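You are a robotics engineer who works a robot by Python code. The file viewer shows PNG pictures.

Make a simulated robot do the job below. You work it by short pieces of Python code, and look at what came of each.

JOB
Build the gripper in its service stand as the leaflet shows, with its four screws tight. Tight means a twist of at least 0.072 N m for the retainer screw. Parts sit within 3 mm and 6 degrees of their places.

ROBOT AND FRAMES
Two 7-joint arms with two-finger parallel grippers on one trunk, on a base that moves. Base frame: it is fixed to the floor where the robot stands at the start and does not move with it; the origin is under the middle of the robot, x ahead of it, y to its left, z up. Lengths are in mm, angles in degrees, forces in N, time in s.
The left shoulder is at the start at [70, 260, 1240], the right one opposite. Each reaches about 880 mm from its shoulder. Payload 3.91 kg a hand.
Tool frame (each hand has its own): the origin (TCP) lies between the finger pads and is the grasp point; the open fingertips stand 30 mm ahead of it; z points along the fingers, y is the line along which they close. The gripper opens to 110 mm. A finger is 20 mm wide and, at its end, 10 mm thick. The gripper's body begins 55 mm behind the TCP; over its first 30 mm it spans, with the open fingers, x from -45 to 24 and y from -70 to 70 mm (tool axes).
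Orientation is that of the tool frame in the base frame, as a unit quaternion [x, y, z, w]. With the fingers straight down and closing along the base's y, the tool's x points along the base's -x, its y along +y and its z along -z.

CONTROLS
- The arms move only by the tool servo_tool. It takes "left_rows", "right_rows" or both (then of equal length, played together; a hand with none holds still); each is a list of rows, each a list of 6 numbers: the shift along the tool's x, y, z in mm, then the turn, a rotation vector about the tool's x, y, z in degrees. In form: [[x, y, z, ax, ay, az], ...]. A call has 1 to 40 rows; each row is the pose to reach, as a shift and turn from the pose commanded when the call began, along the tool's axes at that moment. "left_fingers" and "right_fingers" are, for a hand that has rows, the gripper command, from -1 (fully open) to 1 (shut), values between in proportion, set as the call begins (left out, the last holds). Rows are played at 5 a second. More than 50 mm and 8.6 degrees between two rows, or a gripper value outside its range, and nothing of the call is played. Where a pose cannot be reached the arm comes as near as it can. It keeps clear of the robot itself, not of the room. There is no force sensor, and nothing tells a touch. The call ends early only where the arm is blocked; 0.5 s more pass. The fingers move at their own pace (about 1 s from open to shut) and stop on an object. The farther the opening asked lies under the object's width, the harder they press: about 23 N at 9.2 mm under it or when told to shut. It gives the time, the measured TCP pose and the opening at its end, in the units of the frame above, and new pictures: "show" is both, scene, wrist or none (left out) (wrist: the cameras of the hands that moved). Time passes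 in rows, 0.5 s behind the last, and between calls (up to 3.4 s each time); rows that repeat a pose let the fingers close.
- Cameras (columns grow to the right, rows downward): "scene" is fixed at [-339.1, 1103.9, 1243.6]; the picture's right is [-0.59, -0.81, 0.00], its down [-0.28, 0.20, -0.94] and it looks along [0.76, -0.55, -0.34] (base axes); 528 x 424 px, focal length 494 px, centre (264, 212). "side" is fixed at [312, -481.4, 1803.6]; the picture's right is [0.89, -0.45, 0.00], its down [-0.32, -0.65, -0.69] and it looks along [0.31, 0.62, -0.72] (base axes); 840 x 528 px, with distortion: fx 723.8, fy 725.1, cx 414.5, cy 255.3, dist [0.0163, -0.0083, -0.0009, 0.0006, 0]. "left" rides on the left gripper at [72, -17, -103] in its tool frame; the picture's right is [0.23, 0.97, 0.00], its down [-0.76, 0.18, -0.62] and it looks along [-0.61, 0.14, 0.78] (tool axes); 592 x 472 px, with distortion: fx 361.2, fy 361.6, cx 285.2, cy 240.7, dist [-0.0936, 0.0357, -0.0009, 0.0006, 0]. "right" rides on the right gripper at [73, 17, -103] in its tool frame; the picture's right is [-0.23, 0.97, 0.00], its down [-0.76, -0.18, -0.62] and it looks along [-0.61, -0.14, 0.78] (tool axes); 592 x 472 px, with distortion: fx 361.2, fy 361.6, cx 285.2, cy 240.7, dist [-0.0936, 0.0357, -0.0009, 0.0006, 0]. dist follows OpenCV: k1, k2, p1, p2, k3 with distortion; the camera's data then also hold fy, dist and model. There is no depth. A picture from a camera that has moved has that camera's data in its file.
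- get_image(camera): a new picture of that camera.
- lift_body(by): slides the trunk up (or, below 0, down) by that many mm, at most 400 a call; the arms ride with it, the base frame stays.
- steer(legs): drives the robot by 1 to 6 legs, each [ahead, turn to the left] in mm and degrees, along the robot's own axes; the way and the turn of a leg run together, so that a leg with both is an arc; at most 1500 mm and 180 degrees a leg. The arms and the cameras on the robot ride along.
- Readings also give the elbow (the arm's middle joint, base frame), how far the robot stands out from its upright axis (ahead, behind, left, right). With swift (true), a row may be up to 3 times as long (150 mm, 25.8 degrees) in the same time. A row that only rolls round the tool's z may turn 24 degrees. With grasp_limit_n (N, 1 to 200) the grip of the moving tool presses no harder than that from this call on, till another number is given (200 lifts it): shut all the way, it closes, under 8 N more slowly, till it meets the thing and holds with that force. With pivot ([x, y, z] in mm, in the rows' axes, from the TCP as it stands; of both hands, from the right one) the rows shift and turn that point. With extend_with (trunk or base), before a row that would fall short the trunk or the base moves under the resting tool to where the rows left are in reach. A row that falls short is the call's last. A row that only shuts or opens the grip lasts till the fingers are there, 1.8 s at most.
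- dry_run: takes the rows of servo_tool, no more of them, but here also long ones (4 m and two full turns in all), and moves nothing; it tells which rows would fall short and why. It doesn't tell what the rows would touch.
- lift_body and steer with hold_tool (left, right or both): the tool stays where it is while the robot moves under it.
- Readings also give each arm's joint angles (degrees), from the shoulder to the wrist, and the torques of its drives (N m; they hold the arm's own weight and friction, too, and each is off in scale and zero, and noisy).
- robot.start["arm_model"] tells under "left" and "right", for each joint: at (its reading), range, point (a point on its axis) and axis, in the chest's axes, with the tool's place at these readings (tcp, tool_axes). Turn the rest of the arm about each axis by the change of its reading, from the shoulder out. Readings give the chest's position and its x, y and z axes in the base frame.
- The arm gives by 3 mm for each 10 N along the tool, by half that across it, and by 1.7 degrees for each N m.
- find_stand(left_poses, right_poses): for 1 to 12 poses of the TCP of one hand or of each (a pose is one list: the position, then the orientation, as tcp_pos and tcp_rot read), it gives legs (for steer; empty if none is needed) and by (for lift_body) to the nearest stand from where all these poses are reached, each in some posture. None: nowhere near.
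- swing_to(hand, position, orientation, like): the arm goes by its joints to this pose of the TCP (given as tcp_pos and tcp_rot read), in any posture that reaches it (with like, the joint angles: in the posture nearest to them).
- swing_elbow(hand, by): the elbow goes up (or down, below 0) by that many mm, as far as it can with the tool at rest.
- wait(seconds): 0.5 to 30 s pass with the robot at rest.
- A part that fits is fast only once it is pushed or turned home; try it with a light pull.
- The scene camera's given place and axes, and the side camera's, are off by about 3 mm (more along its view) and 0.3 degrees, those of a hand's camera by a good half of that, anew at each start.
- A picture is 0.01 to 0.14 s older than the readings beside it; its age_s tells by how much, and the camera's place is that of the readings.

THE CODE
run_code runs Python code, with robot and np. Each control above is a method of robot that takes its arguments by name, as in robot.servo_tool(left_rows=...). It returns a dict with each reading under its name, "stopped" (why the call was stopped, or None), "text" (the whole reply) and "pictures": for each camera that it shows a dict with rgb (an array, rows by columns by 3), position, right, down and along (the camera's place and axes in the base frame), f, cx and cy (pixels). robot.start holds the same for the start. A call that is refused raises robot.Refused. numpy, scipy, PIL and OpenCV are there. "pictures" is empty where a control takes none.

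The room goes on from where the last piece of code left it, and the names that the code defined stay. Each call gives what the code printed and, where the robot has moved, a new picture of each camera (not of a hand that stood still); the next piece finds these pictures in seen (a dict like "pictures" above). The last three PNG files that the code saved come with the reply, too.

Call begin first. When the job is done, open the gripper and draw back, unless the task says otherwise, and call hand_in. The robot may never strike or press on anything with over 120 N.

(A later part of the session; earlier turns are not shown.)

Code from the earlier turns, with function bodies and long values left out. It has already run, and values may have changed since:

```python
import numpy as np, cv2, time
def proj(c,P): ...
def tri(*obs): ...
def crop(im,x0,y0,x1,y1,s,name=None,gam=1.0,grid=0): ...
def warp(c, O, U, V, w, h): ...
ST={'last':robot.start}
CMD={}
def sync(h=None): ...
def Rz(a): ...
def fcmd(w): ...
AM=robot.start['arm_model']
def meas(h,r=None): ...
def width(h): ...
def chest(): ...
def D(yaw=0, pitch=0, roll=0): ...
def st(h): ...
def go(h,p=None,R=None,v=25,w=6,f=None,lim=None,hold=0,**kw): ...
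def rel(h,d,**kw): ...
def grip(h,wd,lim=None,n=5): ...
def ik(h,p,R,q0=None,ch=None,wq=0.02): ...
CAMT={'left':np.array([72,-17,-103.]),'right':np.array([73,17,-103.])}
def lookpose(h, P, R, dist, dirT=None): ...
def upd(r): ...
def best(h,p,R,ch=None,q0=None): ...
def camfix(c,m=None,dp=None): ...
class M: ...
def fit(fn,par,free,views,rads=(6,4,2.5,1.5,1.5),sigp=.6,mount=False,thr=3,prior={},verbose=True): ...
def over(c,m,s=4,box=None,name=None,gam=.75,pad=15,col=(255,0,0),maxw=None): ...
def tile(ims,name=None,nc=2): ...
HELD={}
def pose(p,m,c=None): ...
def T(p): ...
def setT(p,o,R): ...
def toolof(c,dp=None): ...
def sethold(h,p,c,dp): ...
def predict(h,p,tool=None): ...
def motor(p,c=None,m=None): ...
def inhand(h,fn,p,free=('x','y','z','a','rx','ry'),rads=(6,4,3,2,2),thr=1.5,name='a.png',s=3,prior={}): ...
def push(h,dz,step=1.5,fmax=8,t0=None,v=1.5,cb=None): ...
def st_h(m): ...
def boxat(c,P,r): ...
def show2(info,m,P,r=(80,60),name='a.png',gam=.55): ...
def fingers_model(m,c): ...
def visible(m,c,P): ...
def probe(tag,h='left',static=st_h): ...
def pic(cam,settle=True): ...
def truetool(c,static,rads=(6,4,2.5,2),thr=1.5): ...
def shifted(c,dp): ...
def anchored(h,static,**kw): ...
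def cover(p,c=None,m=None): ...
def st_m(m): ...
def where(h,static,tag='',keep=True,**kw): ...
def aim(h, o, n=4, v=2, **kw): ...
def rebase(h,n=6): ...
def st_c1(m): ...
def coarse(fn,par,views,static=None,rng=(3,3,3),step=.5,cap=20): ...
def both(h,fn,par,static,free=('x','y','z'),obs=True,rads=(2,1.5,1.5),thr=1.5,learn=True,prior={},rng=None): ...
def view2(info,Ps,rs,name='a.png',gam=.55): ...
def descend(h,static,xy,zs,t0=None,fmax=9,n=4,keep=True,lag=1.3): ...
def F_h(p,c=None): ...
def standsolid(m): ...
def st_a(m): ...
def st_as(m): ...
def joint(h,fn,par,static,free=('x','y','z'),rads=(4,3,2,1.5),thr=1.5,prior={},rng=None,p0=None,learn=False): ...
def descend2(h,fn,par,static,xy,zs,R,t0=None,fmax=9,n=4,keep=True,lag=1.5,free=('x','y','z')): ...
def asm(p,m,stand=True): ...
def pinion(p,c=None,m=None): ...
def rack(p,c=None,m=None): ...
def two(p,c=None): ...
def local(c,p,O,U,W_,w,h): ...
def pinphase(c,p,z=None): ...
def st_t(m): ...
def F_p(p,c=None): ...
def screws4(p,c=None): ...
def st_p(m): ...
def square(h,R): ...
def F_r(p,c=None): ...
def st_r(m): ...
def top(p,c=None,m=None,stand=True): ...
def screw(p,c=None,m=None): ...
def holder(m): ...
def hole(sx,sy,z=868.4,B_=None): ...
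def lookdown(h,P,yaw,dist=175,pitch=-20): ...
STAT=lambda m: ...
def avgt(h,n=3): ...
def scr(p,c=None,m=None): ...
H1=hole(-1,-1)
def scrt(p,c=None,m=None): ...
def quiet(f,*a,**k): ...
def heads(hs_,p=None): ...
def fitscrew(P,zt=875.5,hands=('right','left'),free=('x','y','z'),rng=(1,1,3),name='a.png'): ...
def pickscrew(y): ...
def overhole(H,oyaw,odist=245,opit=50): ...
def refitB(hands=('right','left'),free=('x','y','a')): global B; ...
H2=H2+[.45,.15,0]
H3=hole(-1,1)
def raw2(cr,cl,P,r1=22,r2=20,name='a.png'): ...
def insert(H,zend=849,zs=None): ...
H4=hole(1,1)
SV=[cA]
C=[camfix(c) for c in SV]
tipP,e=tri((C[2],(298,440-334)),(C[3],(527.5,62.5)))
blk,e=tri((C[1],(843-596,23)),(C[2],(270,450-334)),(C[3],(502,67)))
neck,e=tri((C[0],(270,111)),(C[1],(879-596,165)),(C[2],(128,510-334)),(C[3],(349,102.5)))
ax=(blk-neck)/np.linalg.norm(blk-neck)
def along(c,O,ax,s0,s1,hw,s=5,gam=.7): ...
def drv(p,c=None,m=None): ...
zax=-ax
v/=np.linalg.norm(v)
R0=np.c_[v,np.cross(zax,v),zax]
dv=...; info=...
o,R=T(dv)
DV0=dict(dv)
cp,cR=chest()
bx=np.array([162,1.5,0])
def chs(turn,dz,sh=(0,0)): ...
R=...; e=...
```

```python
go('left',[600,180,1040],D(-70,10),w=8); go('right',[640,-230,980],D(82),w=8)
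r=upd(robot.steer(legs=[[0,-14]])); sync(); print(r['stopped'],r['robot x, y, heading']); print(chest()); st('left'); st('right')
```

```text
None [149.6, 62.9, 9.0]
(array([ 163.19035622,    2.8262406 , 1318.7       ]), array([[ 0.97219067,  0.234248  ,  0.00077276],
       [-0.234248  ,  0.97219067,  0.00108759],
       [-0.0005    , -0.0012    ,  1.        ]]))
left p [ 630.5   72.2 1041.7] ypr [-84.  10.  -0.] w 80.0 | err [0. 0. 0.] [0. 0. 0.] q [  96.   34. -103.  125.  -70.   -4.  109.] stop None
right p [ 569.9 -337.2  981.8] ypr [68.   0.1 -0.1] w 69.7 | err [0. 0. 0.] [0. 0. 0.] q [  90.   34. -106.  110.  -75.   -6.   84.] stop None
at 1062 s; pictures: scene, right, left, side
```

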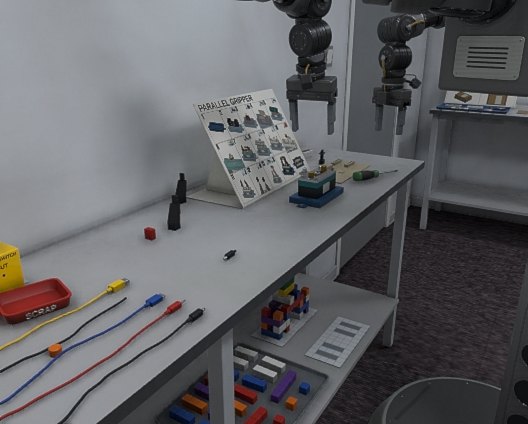

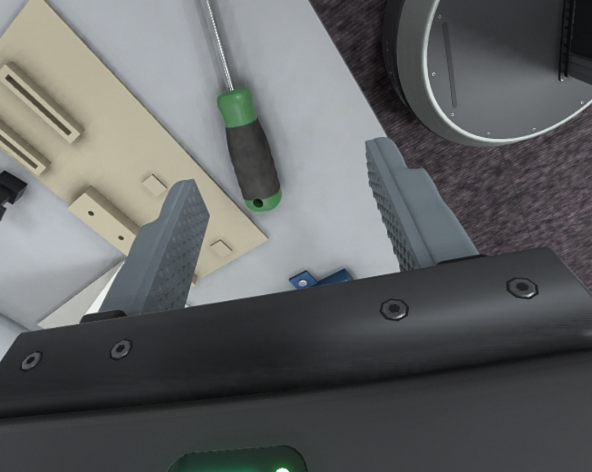

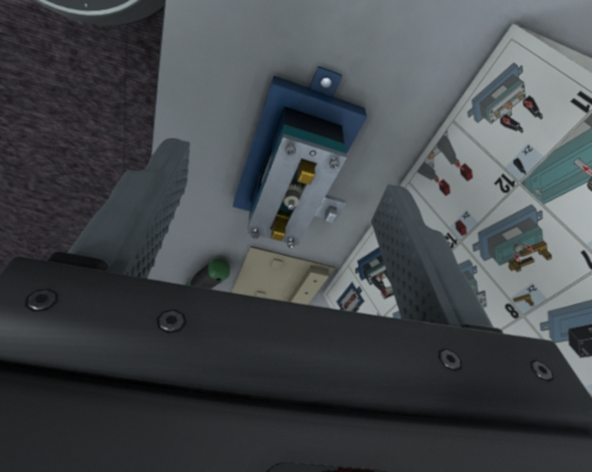

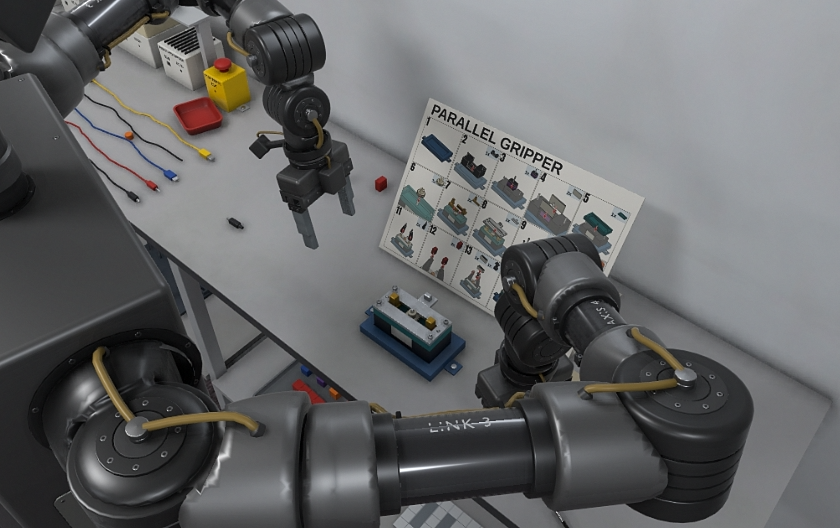

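```python
c=pic('left'); print('left anchor',truetool(c,STAT)[1].round(2))
h='right'; o,R=T(DV0); G=o+R[:,2]*117.5; print(G)
hd=np.degrees(np.arctan2(R[1,2],R[0,2])); RP=D(hd,3.6)
go(h,G-RP[:,2]*75,RP,f=fcmd(48),v=20); go(h,G-RP[:,2]*48,v=8); st(h)
c=pic(h); d2,info=fit(drv,DV0,['x','y','z'],[c],rads=(4,3,2),thr=2,sigp=.01,prior={'z':.3})
G2=T(d2)[0]+T(d2)[1][:,2]*117.5; print('collar in tool',(c['tool'][1].T@(G2-c['tool'][0])).round(2))
over(info['cams'][0],drv(d2),3,name='a.png');
```

```text
left anchor [-0.1   0.51  0.17]
[ 609.44404807 -343.94187351  812.16439725]
right p [ 608.7 -349.   859.9] ypr [68.1  3.6  0.1] w 47.5 | err [ 0.4 -2.3 -0.2] [0.  0.1 0.2] q [  78.   30. -112.   88.  -59.   -8.   66.] stop None
x=565.61(0.18) y=-453.54(0.35) z=805.08(0.29) | n 105 med 0.55
collar in tool [-0.86  1.27 47.75]
at 1066 s; pictures: scene, right, side, a.png
```

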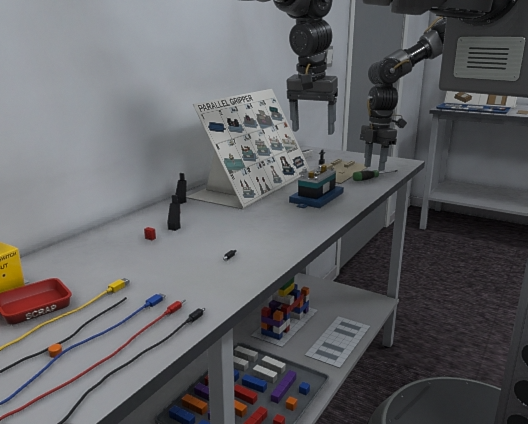

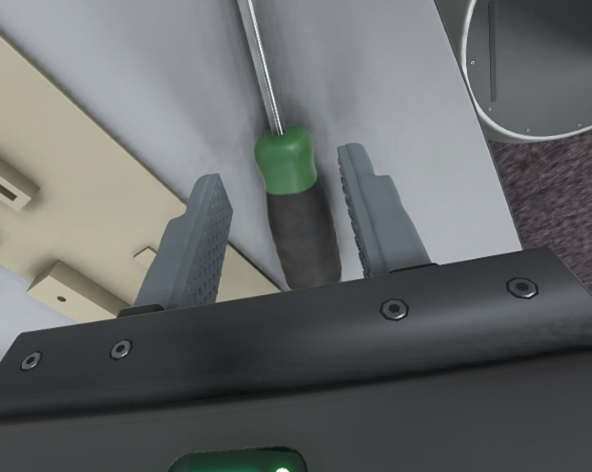

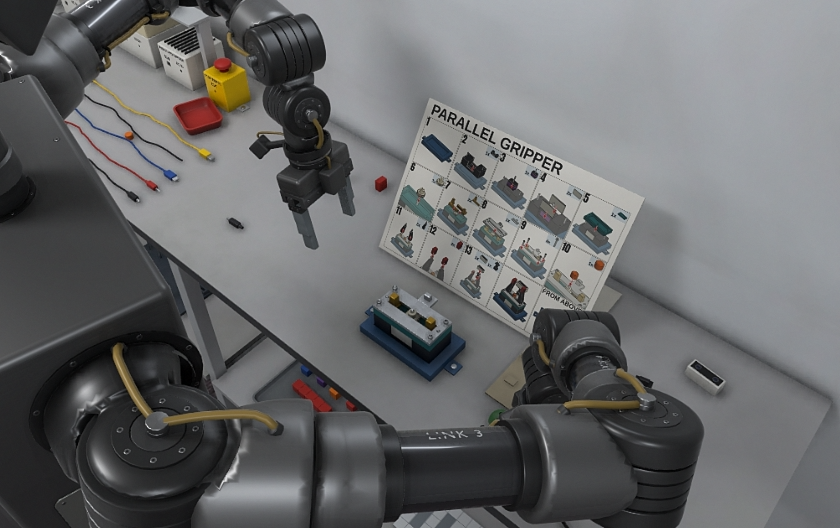

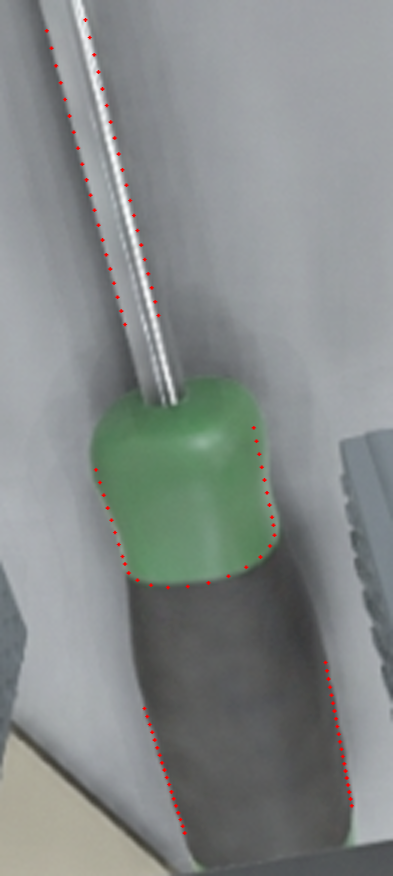

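```python
rel(h,RP@np.array([-.86,1.1,27.3]),v=5); st(h); PICK=(CMD[h][0].copy(),CMD[h][1].copy())
grip(h,32,n=3); grip(h,0,n=5); print(width(h)); c1=pic(h)
rel(h,[0,0,8],v=2); rel(h,[0,0,40],v=8); c2=pic(h); print(width(h))
tile([c1['rgb'][:300,120:450],c2['rgb'][:300,120:450]],'a.png')
tp,tR=c2['tool']; Rd=RP.T@T(DV0)[1]
HELD[h]=(np.array([117.5,0,20.4]),Rd)
d3=inhand(h,drv,predict(h,DV0,c2['tool']),free=('x','y','z','a','ry','rx'),prior={'x':1.5,'y':1.5,'z':1.5,'a':2,'rx':2,'ry':2},name='b.png'); print(HELD[h][1].round(3))
```

```text
right p [ 607.1 -343.8  831.2] ypr [68.   3.6  0.1] w 47.5 | err [-1.2  0.1 -1.7] [0.1 0.  0.1] q [  75.   28. -112.   85.  -56.   -9.   64.] stop None
26.4
26.4
x=567.13(0.45) y=-453.50(0.82) z=852.43(1.17) a=-42.87(1.38) ry=-80.85(1.58) rx=-69.21(1.41) | n 59 med 0.30
held [117.46  -0.58  20.9 ]
[[-0.005  0.008 -1.   ]
 [-0.145 -0.989 -0.007]
 [-0.989  0.145  0.007]]
at 1075 s; pictures: scene, right, side, a.png, b.png
```

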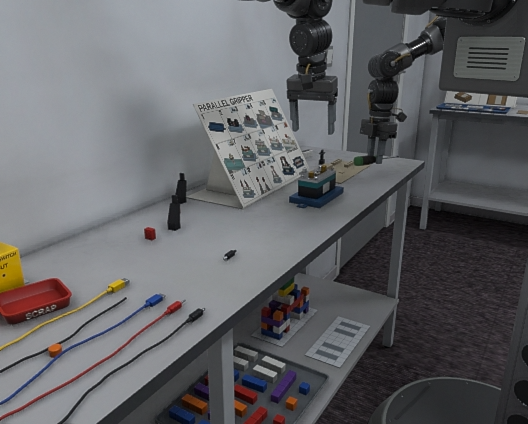

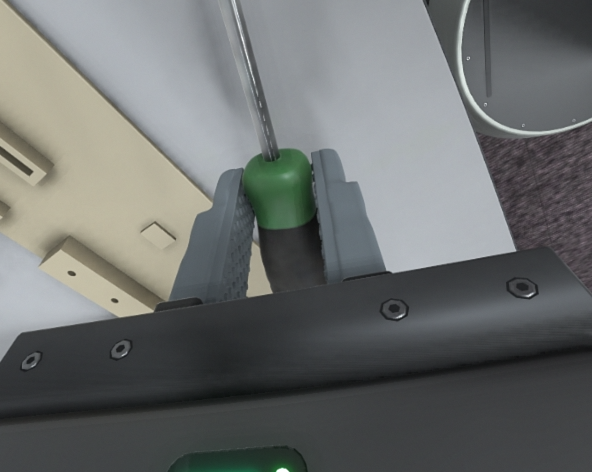

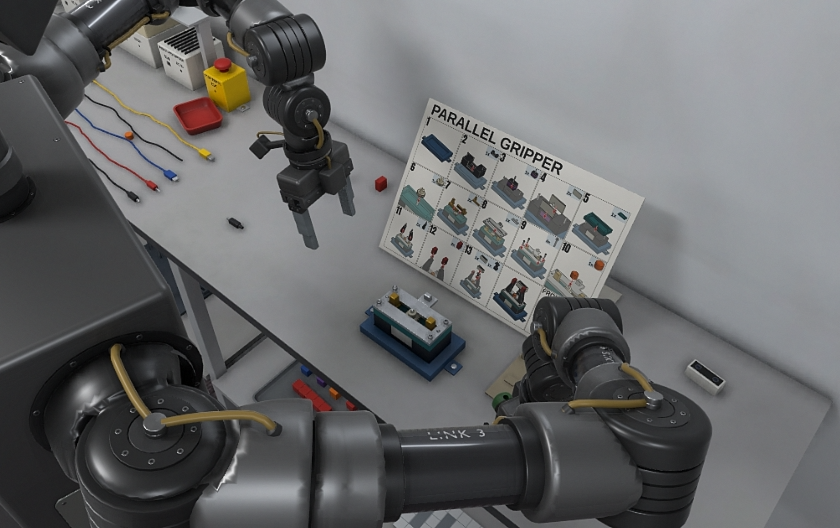

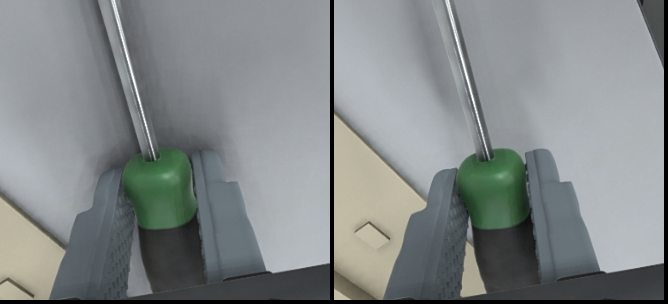

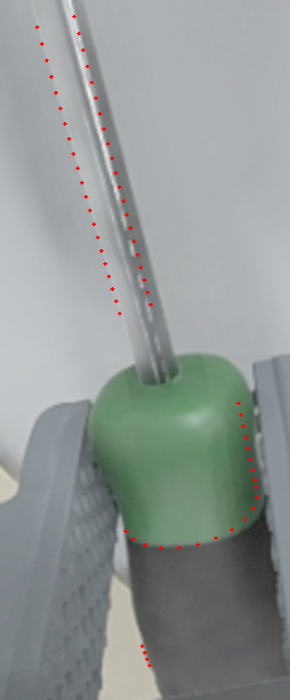

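```python
PH=np.array([590,-150,1000.]); HD=50
Rr=D(HD,90); pr=PH-Rr@[0,0,20.6]
print(best('right',pr,Rr,q0=[40,50,-90,115,20,0,45])[:2]); print(best('left',PH+[0,0,58],D(HD-270),q0=[90,10,-115,85,-60,0,0])[:2])
go('left',[560,60,1060],D(-150,0),w=8,f=fcmd(56)); go('left',[540,20,1060],D(HD-270),w=8); st('left')
go('right',[600,-320,990],D(62,15),w=5,v=20); go('right',[585,-230,1000],D(HD,55),w=5,v=15); go('right',pr,Rr,w=5,v=15); st('right')
```

```text
(array([ 11.79951947,  36.8336419 , -44.67149492, 113.95145747, -14.02597958,   4.454561  ,  34.20794195]), np.float64(0.00021100158562942356))
(array([ 107.91688392,   -9.36424568, -113.85089318,   94.60727002,  -61.91745943,   15.53081319,  -12.37023279]), np.float64(0.0015751317075375485))
left p [ 538.5   18.5 1059.6] ypr [140.2   0.1  -0.2] w 56.0 | err [-1.5 -1.5 -0.4] [ 0.3 -0.   0.2] q [ 106.   12. -108.  133.  -69.    2.    3.] stop None
right p [ 577.3 -166.3  999.4] ypr [ 175.4   89.7 -125.4] w 26.4 | err [ 0.5 -0.6 -0.6] [-0.  -0.3 -0. ] q [ 38.  45. -90. 114.  20.   4.  43.] stop None
at 1087 s; pictures: scene, right, left, side
```

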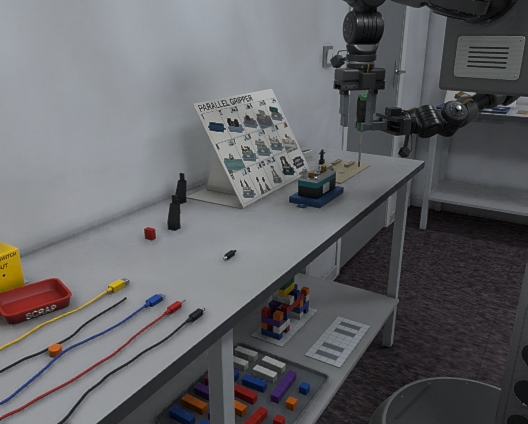

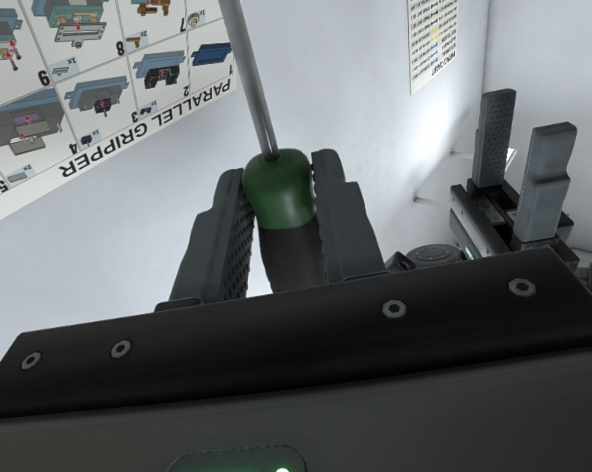

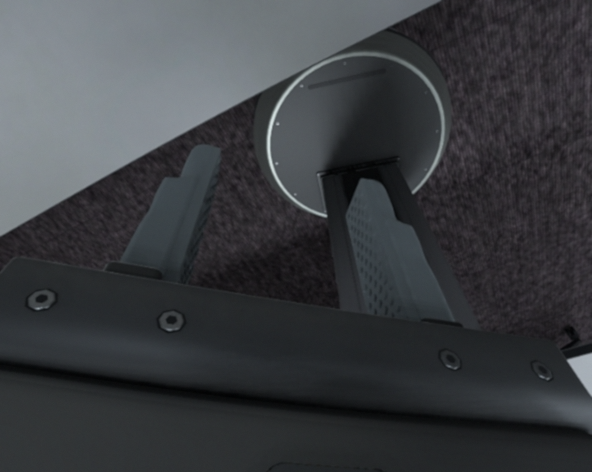

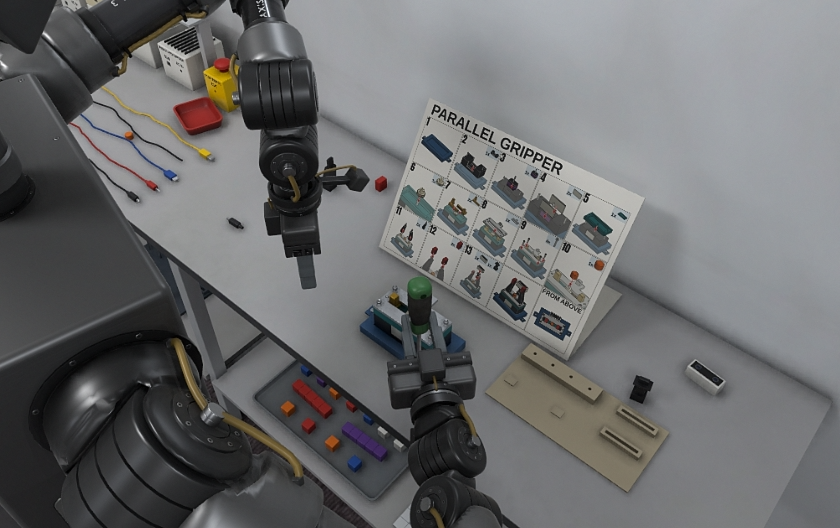

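```python
RL=D(HD-270); xl=RL[:,0]
go('left',PH+[0,0,64]-xl*90,RL,v=15); go('left',PH+[0,0,64]-xl*35,v=8); st('left')
cl=pic('left'); cr=pic('right'); d4=predict('right',DV0,cr['tool'])
d4=setT(d4,T(d4)[0],T(d4)[1]); d4['r']=2.9
d5,info=fit(drv,d4,['x','y','z','rx','ry'],[cl,cr],rads=(5,3,2),thr=1.5,sigp=.7,prior={'rx':1.5,'ry':1.5,'z':1.5}); print(d5,info['dp'])
tile([over(c,drv(d5,c),2,box=[150,0,450,330],gam=.6) for c in info['cams']],'a.png')
tp,tR=toolof(cl,info['dp'][0]); o,R=T(d5)
for z in(0,117.5,160,205): print(z,(tR.T@(o+R[:,2]*z-tp)).round(2))
```

```text
left p [ 562.  -129.2 1064.9] ypr [139.9  -0.1   0.1] w 56.0 | err [-1.2 -1.7  0.9] [-0.2 -0.  -0.1] q [ 105.   -6. -106.  103.  -69.   10.   -7.] stop None
x=585.02(1.67) y=-155.06(1.43) z=881.02(0.74) rx=-1.06(0.23) ry=-2.15(0.66) | n 96 med 0.38
{'r': 2.9, 'R': np.float64(16.15756684815811), 'rc': np.float64(12.152005261320427), 'zb': np.float64(15.455238663385504), 'z1': np.float64(127.04860987783034), 'z2': np.float64(192.66645630130475), 'x': np.float64(585.0201980490567), 'y': np.float64(-155.06191933946548), 'z': np.float64(881.0152874220711), 'a': np.float64(-121.54829631053374), 'ry': np.float64(-2.148919223913497), 'rx': np.float64(-1.0638916294085659)} [[-0.52374539  0.05687338  0.03555412]
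 [ 0.52505661 -0.05597755  0.22126195]]
0 [ 33.89   5.9  182.3 ]
117.5 [35.82  1.08 64.91]
160 [36.52 -0.66 22.45]
205 [ 37.26  -2.5  -22.5 ]
at 1092 s; pictures: scene, left, side, a.png
```

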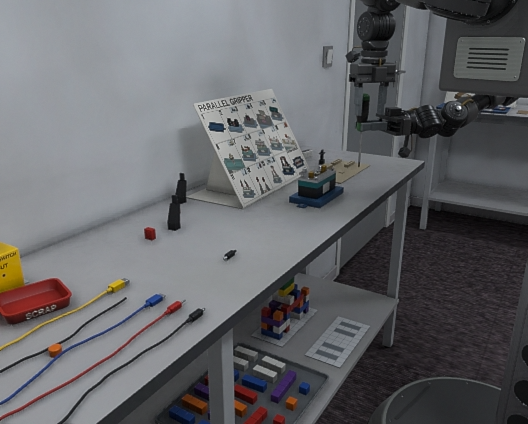

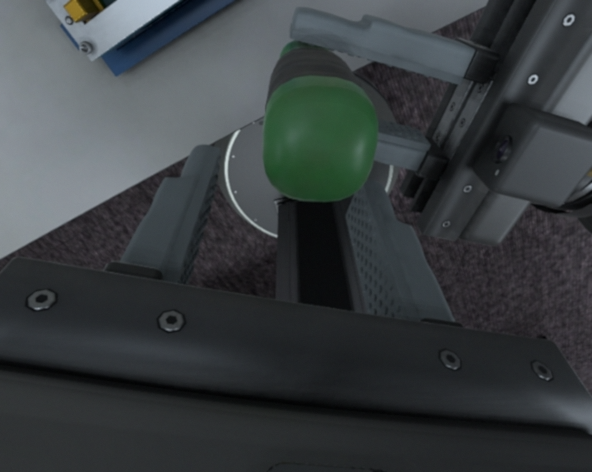

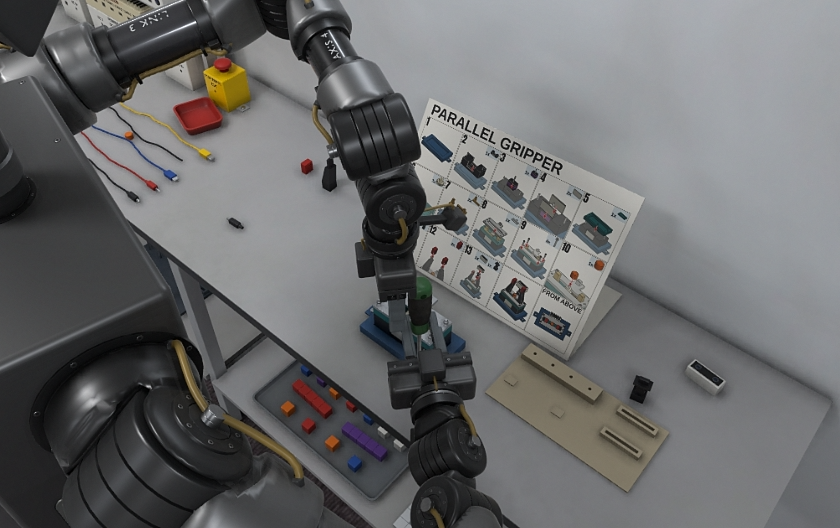

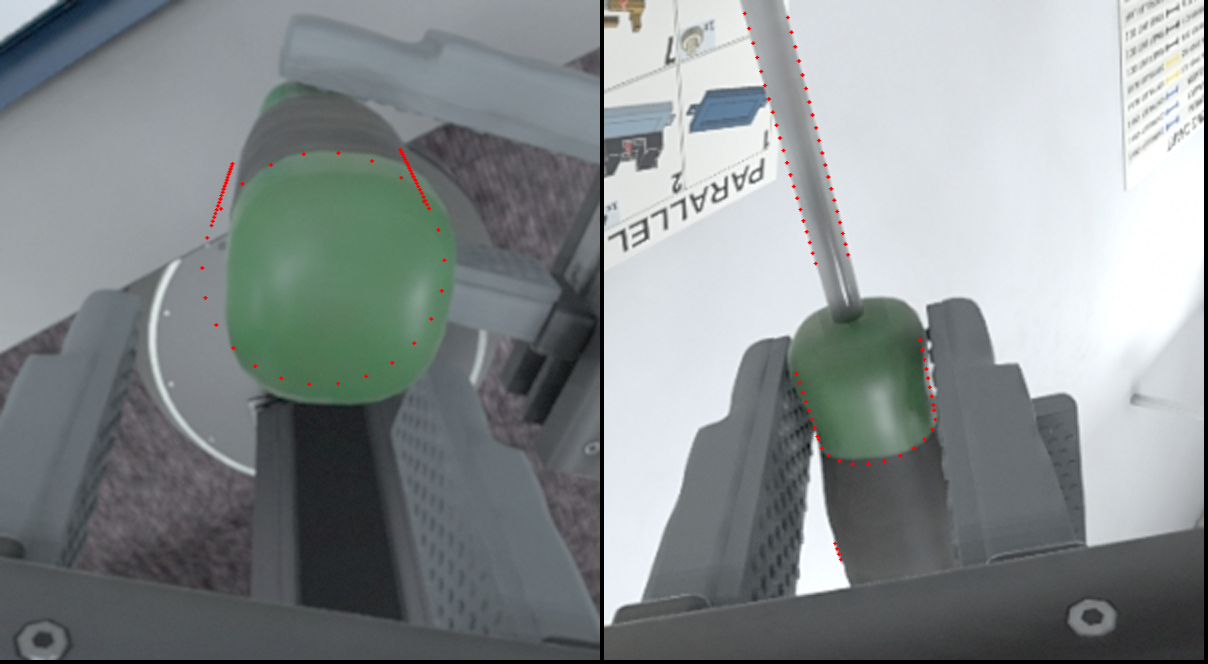

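```python
go('left',PH+[0,0,64]+[.8,.8,0],v=5); cl1=pic('left')
go('left',PH+[0,0,45]+[.8,.8,0],v=4); st('left')
cl=pic('left'); cr=pic('right'); d4=predict('right',DV0,cr['tool']); d4['r']=2.9
d4['R']=15
tile([over(c,drv(d4,c),2.2,box=[150,0,450,330],gam=.6) for c in (cl,cr)],'a.png')
tp,tR=cl['tool']; o,R=T(d4)
for z in(0,117.5,160,205): print(z,(tR.T@(o+R[:,2]*z-tp)).round(2))
cs_=pic('side'); crop(cs_,360,200,480,400,5,name='b.png',gam=.6);
```

```text
left p [ 589.9 -150.2 1046.9] ypr [139.9  -0.1  -0. ] w 56.0 | err [-0.9 -1.   1.9] [-0.1 -0.1 -0.1] q [ 103.   -8. -109.   93.  -68.   11.  -15.] stop None
0 [ -0.48   0.59 163.56]
117.5 [ 0.47 -0.14 46.07]
160 [ 0.82 -0.41  3.57]
205 [  1.18  -0.69 -41.43]
at 1098 s; pictures: scene, left, side, a.png, b.png
```

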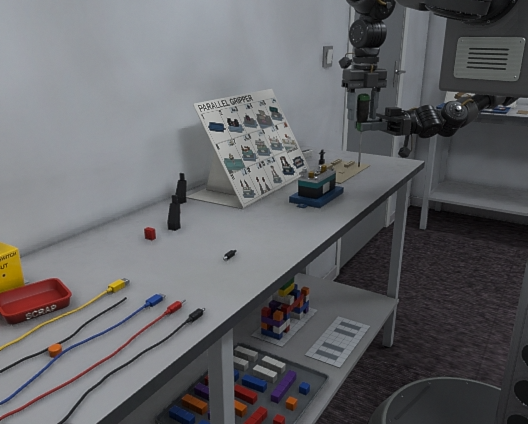

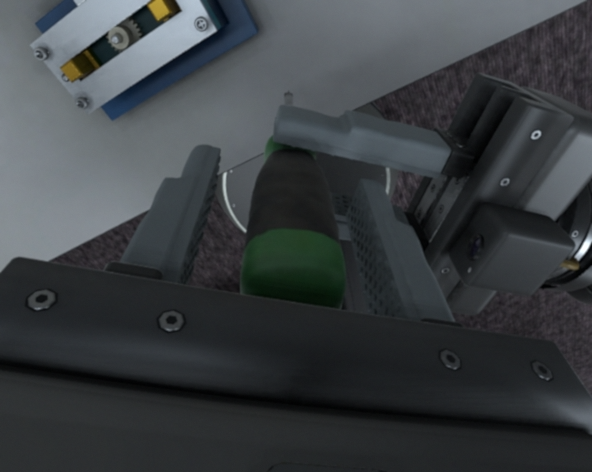

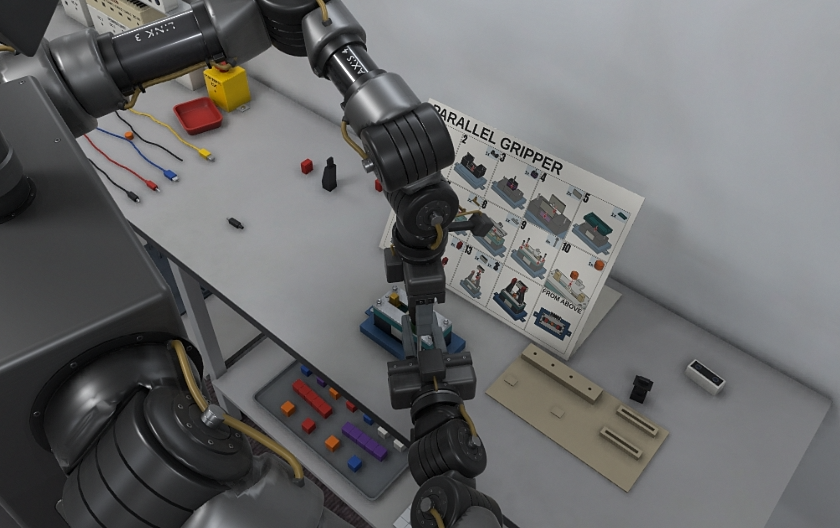

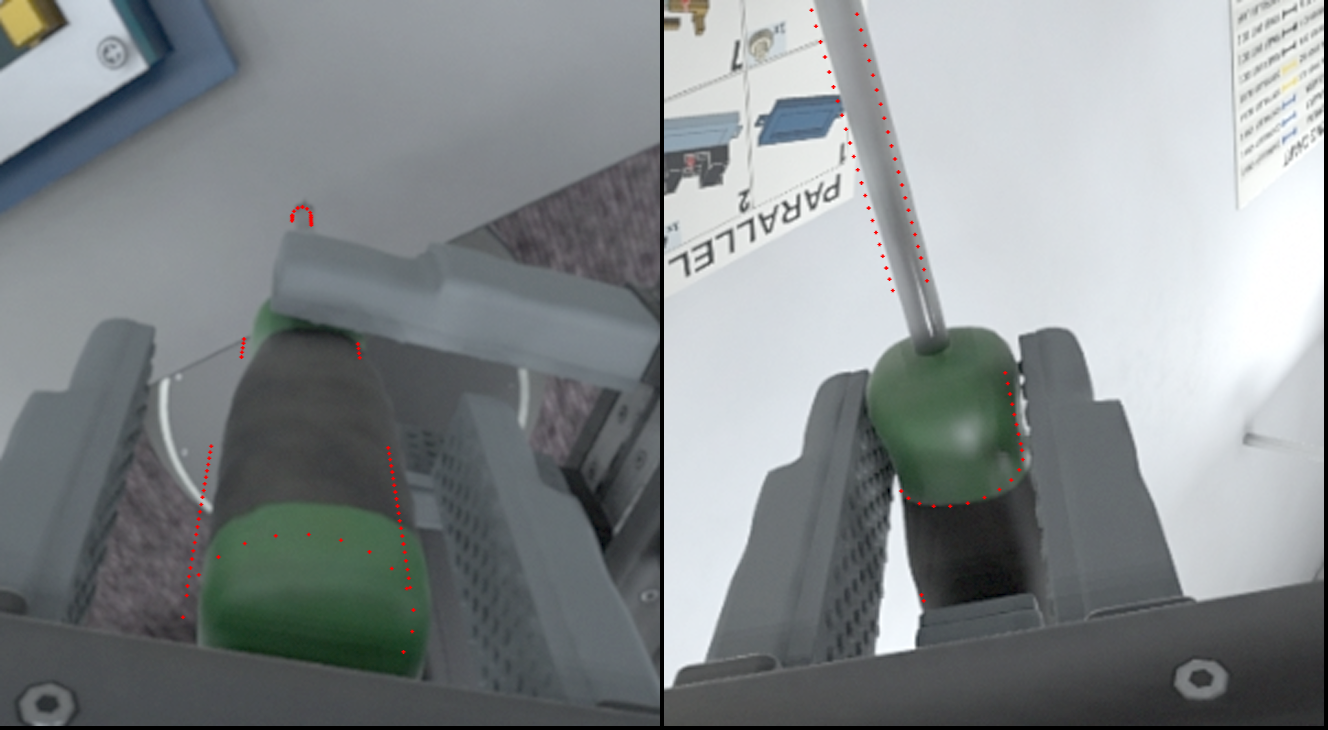

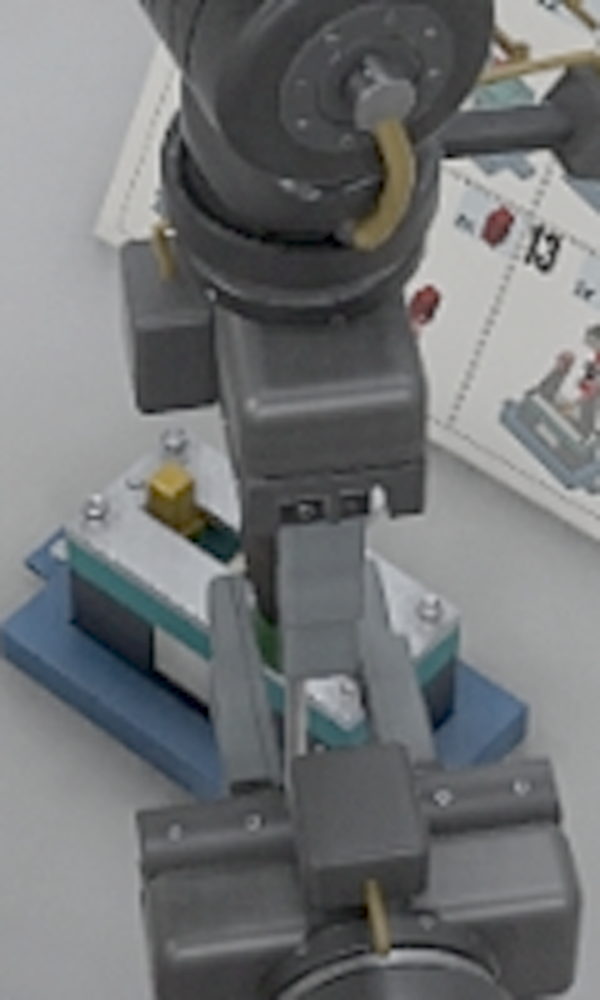

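```python
def fing(hh,cc):
    m=M(); (p,R),w=cc['hands'][hh]; m.at(p,R)
    for sg in(1,-1): m.box(-10,10,sg*w/2,sg*(w/2+10),8,30,n=10,solid=False)
    return m
def over0(c,m,s,box,gam=.6):
    c=camfix(c); P,_=m.pts(c['position']); uv=proj(c,P); im=crop(c,*box,s,gam=gam)
    for u in uv:
        q=((u-box[:2]+.5)*s-.5); cv2.circle(im,(int(round(q[0]*4)),int(round(q[1]*4))),5,(255,0,0),-1,cv2.LINE_AA,2)
    return im
tile([over0(cr,fing('left',cl),5,np.array([230,210,360,310])),over0(cl,fing('right',cr),5,np.array([250,80,390,250]))],'a.png')
print(meas('left')[0],cl['tool'][0],meas('right')[0],cr['tool'][0])
```

```text
[ 589.82727815 -150.3069591  1047.        ] [ 591.00801876 -150.47511457 1045.76905509] [ 577.42009775 -166.50084297  999.        ] [ 576.65053365 -166.46563065  999.63133564]
at 1098 s; pictures: a.png
```

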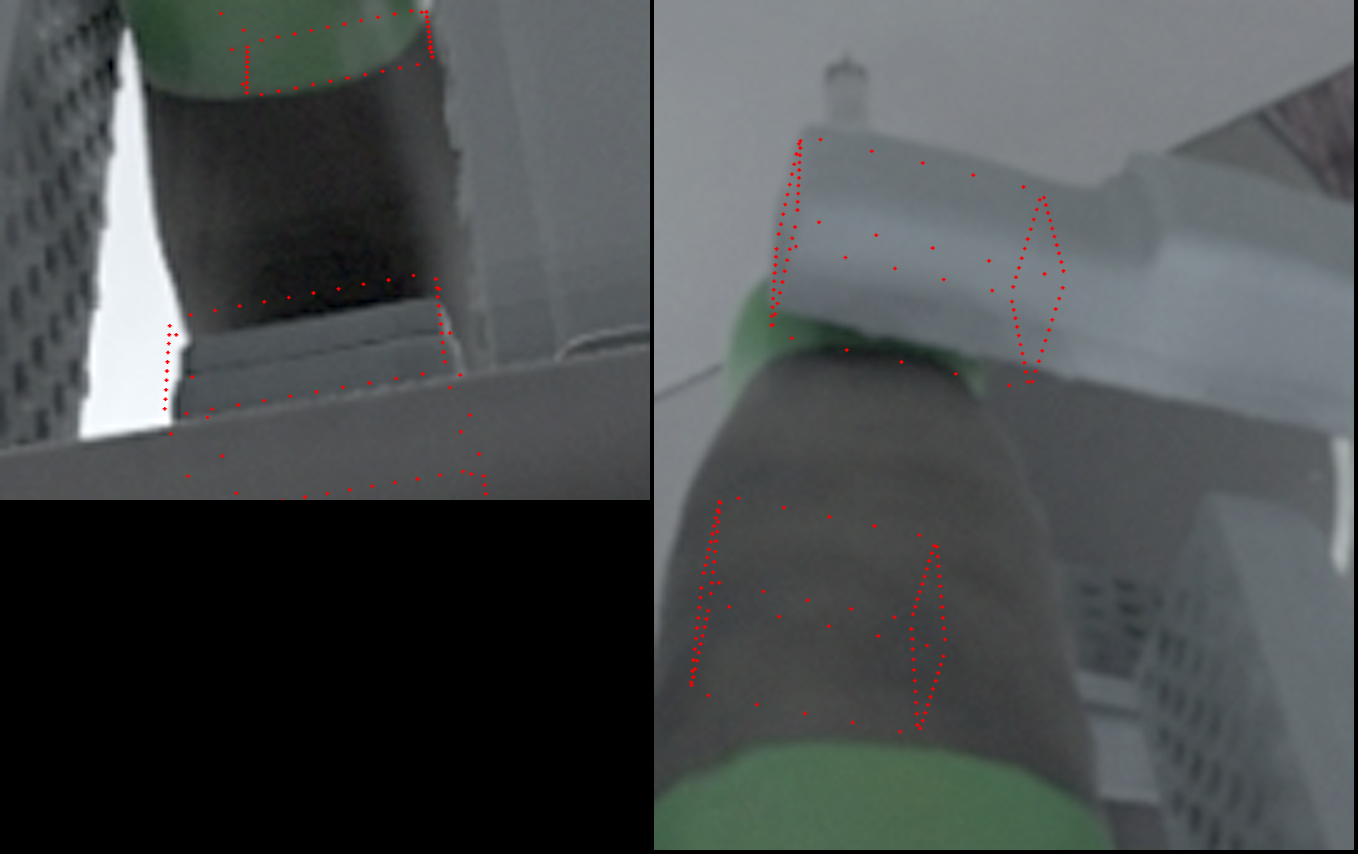

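```python
rel('left',RL@np.array([.8,.7,4]),v=2); HO=dict(l=(CMD['left'][0].copy(),RL),r=(CMD['right'][0].copy(),Rr))
grip('left',38,n=3); grip('left',0,lim=200,n=5); print(width('left'))
cl=pic('left'); cr=pic('right')
assert 26<width('left')<36
d4=predict('right',DV0,cr['tool']); sethold('left',d4,cl,np.zeros(3))
grip('right',50,n=4); rel('right',-Rr[:,2]*70,v=10)
cl2=pic('left'); cr2=pic('right')
tile([crop(c,150,0,450,330,2,gam=.6) for c in (cl,cl2,cr,cr2)],'a.png'); print(width('left'))
```

```text
28.8
held [ -0.98  -1.69 160.43]
28.8
at 1107 s; pictures: scene, right, left, side, a.png
```

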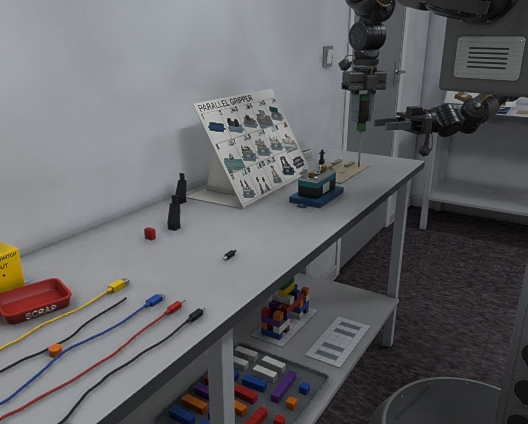

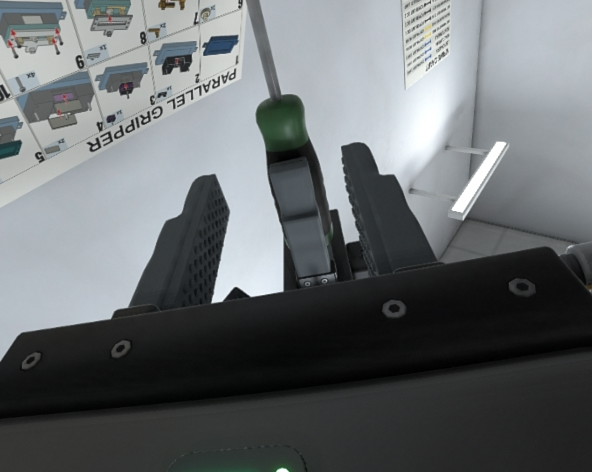

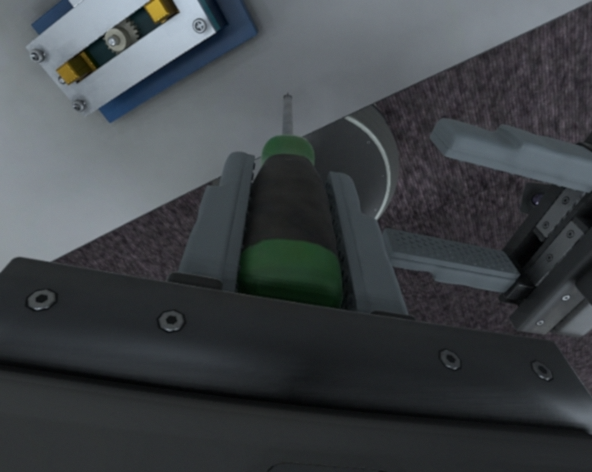

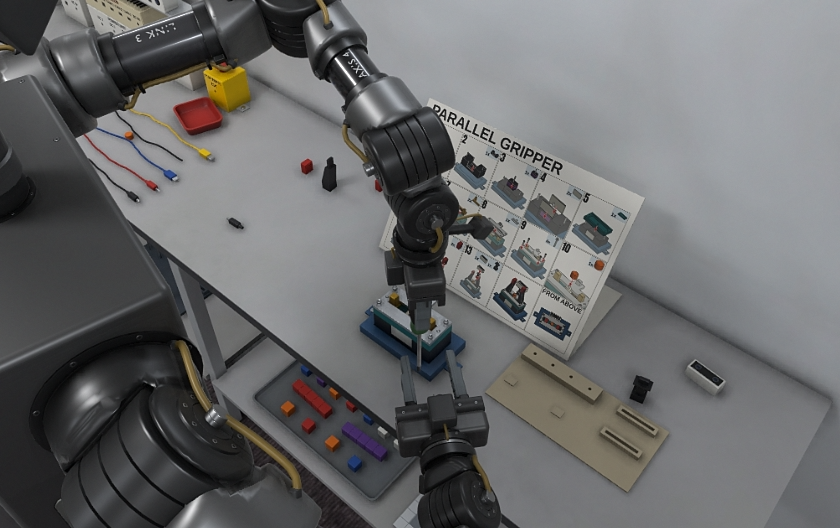

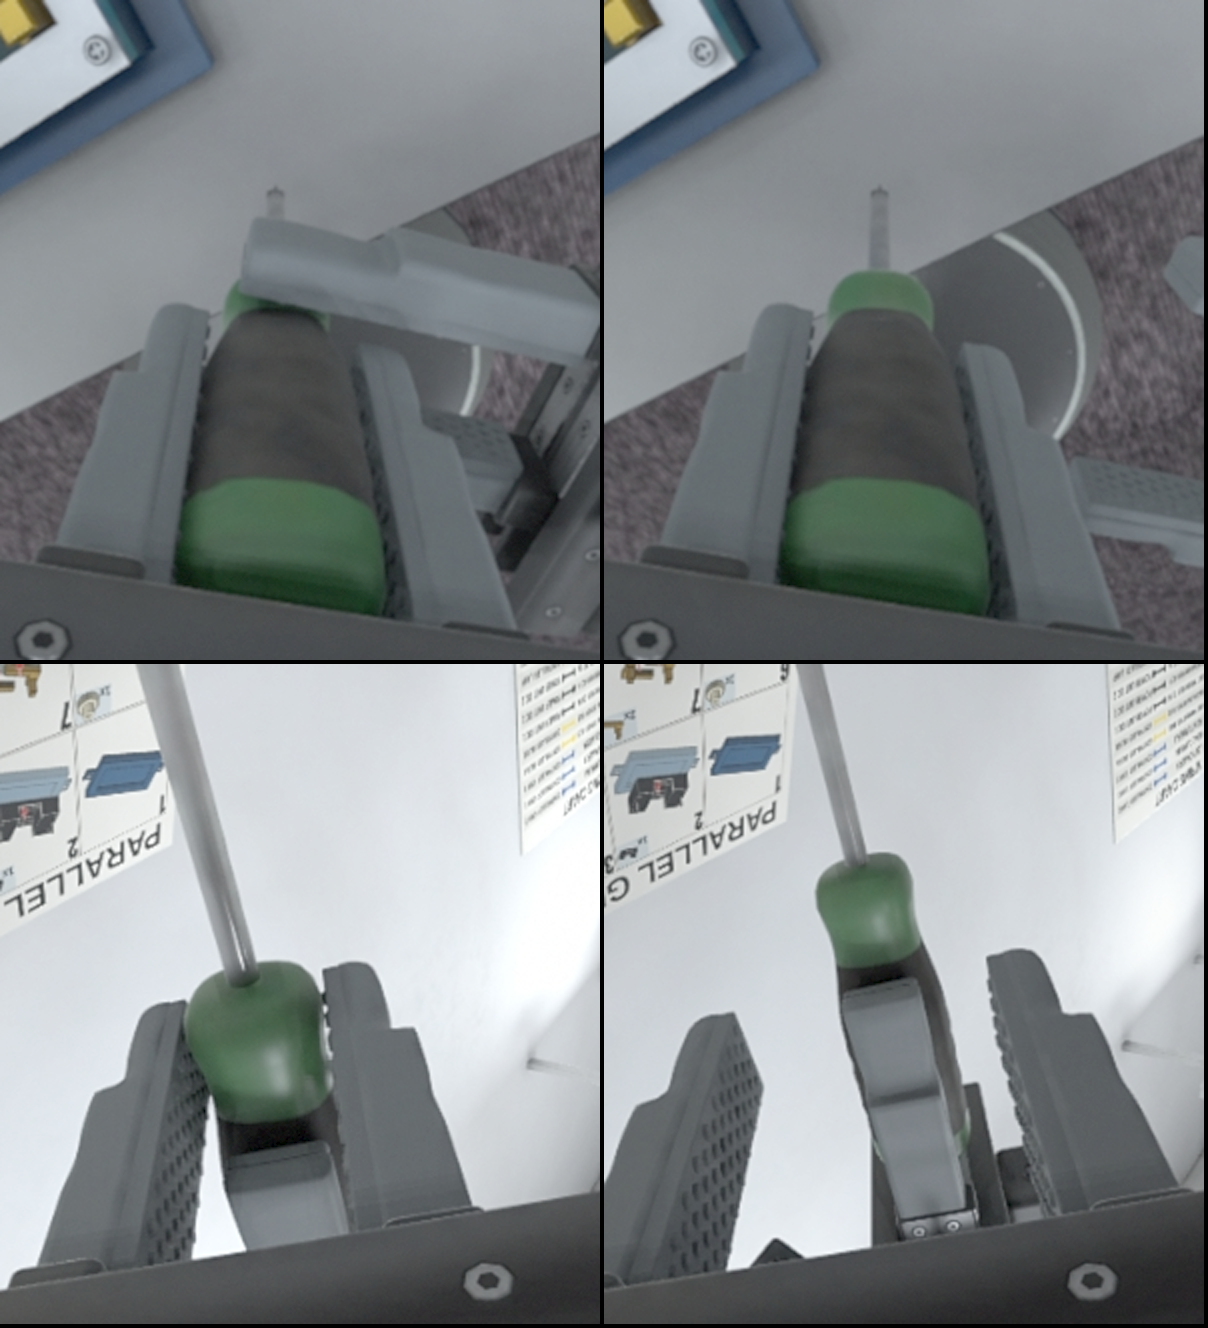

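```python
HELD['left']=(np.array([0,0,160.4]),HELD['left'][1]); print(HELD['left'][1].round(3))
go('left',[620,-110,1070],v=15)
def obsr(H,yaw=60,pit=58,dist=195):
    R=D(yaw,pit); p=lookpose('right',H+[0,0,10],R,dist)
    print('tips',[(p+R@[0,s*60,30]).round(0) for s in(1,-1)],'cam',(p+R@CAMT['right']).round(0))
    go('right',p,R,f=-1,v=15,w=5); st('right')
go('right',[560,-230,975],D(55,70),f=-1,v=15,w=5)
obsr(H1)
go('left',np.r_[H1[:2],1060],D(-180),v=10,w=8); go('left',np.r_[H1[:2],1044],v=5); st('left')
cr=anchored('right',STAT); cl=anchored('left',STAT); print(cl['tool'][0])
raw2(cr,cl,H1+[0,0,12],50,30)
```

```text
[[ 0.149  0.989  0.009]
 [ 0.989 -0.149 -0.003]
 [-0.002  0.009 -1.   ]]
tips [array([ 582., -121.,  910.]), array([ 686., -181.,  910.])] cam [ 543. -274.  919.]
right p [ 621.9 -174.1  926.5] ypr [60.2 58.   0. ] w 109.9 | err [ 0.7 -1.2  0.6] [0.  0.  0.2] q [ 57.  40. -94. 104. -14.  -5.  57.] stop None
left p [ 654.4 -120.9 1043.3] ypr [180.    0.    0.2] w 28.8 | err [-0.7 -1.6 -0.7] [-0.2  0.  -0. ] q [ 102.   -2. -112.   88.  -68.   13.   14.] stop None
[ 654.83536157 -120.05103367 1045.52710407]
at 1117 s; pictures: scene, right, left, side, a.png
```

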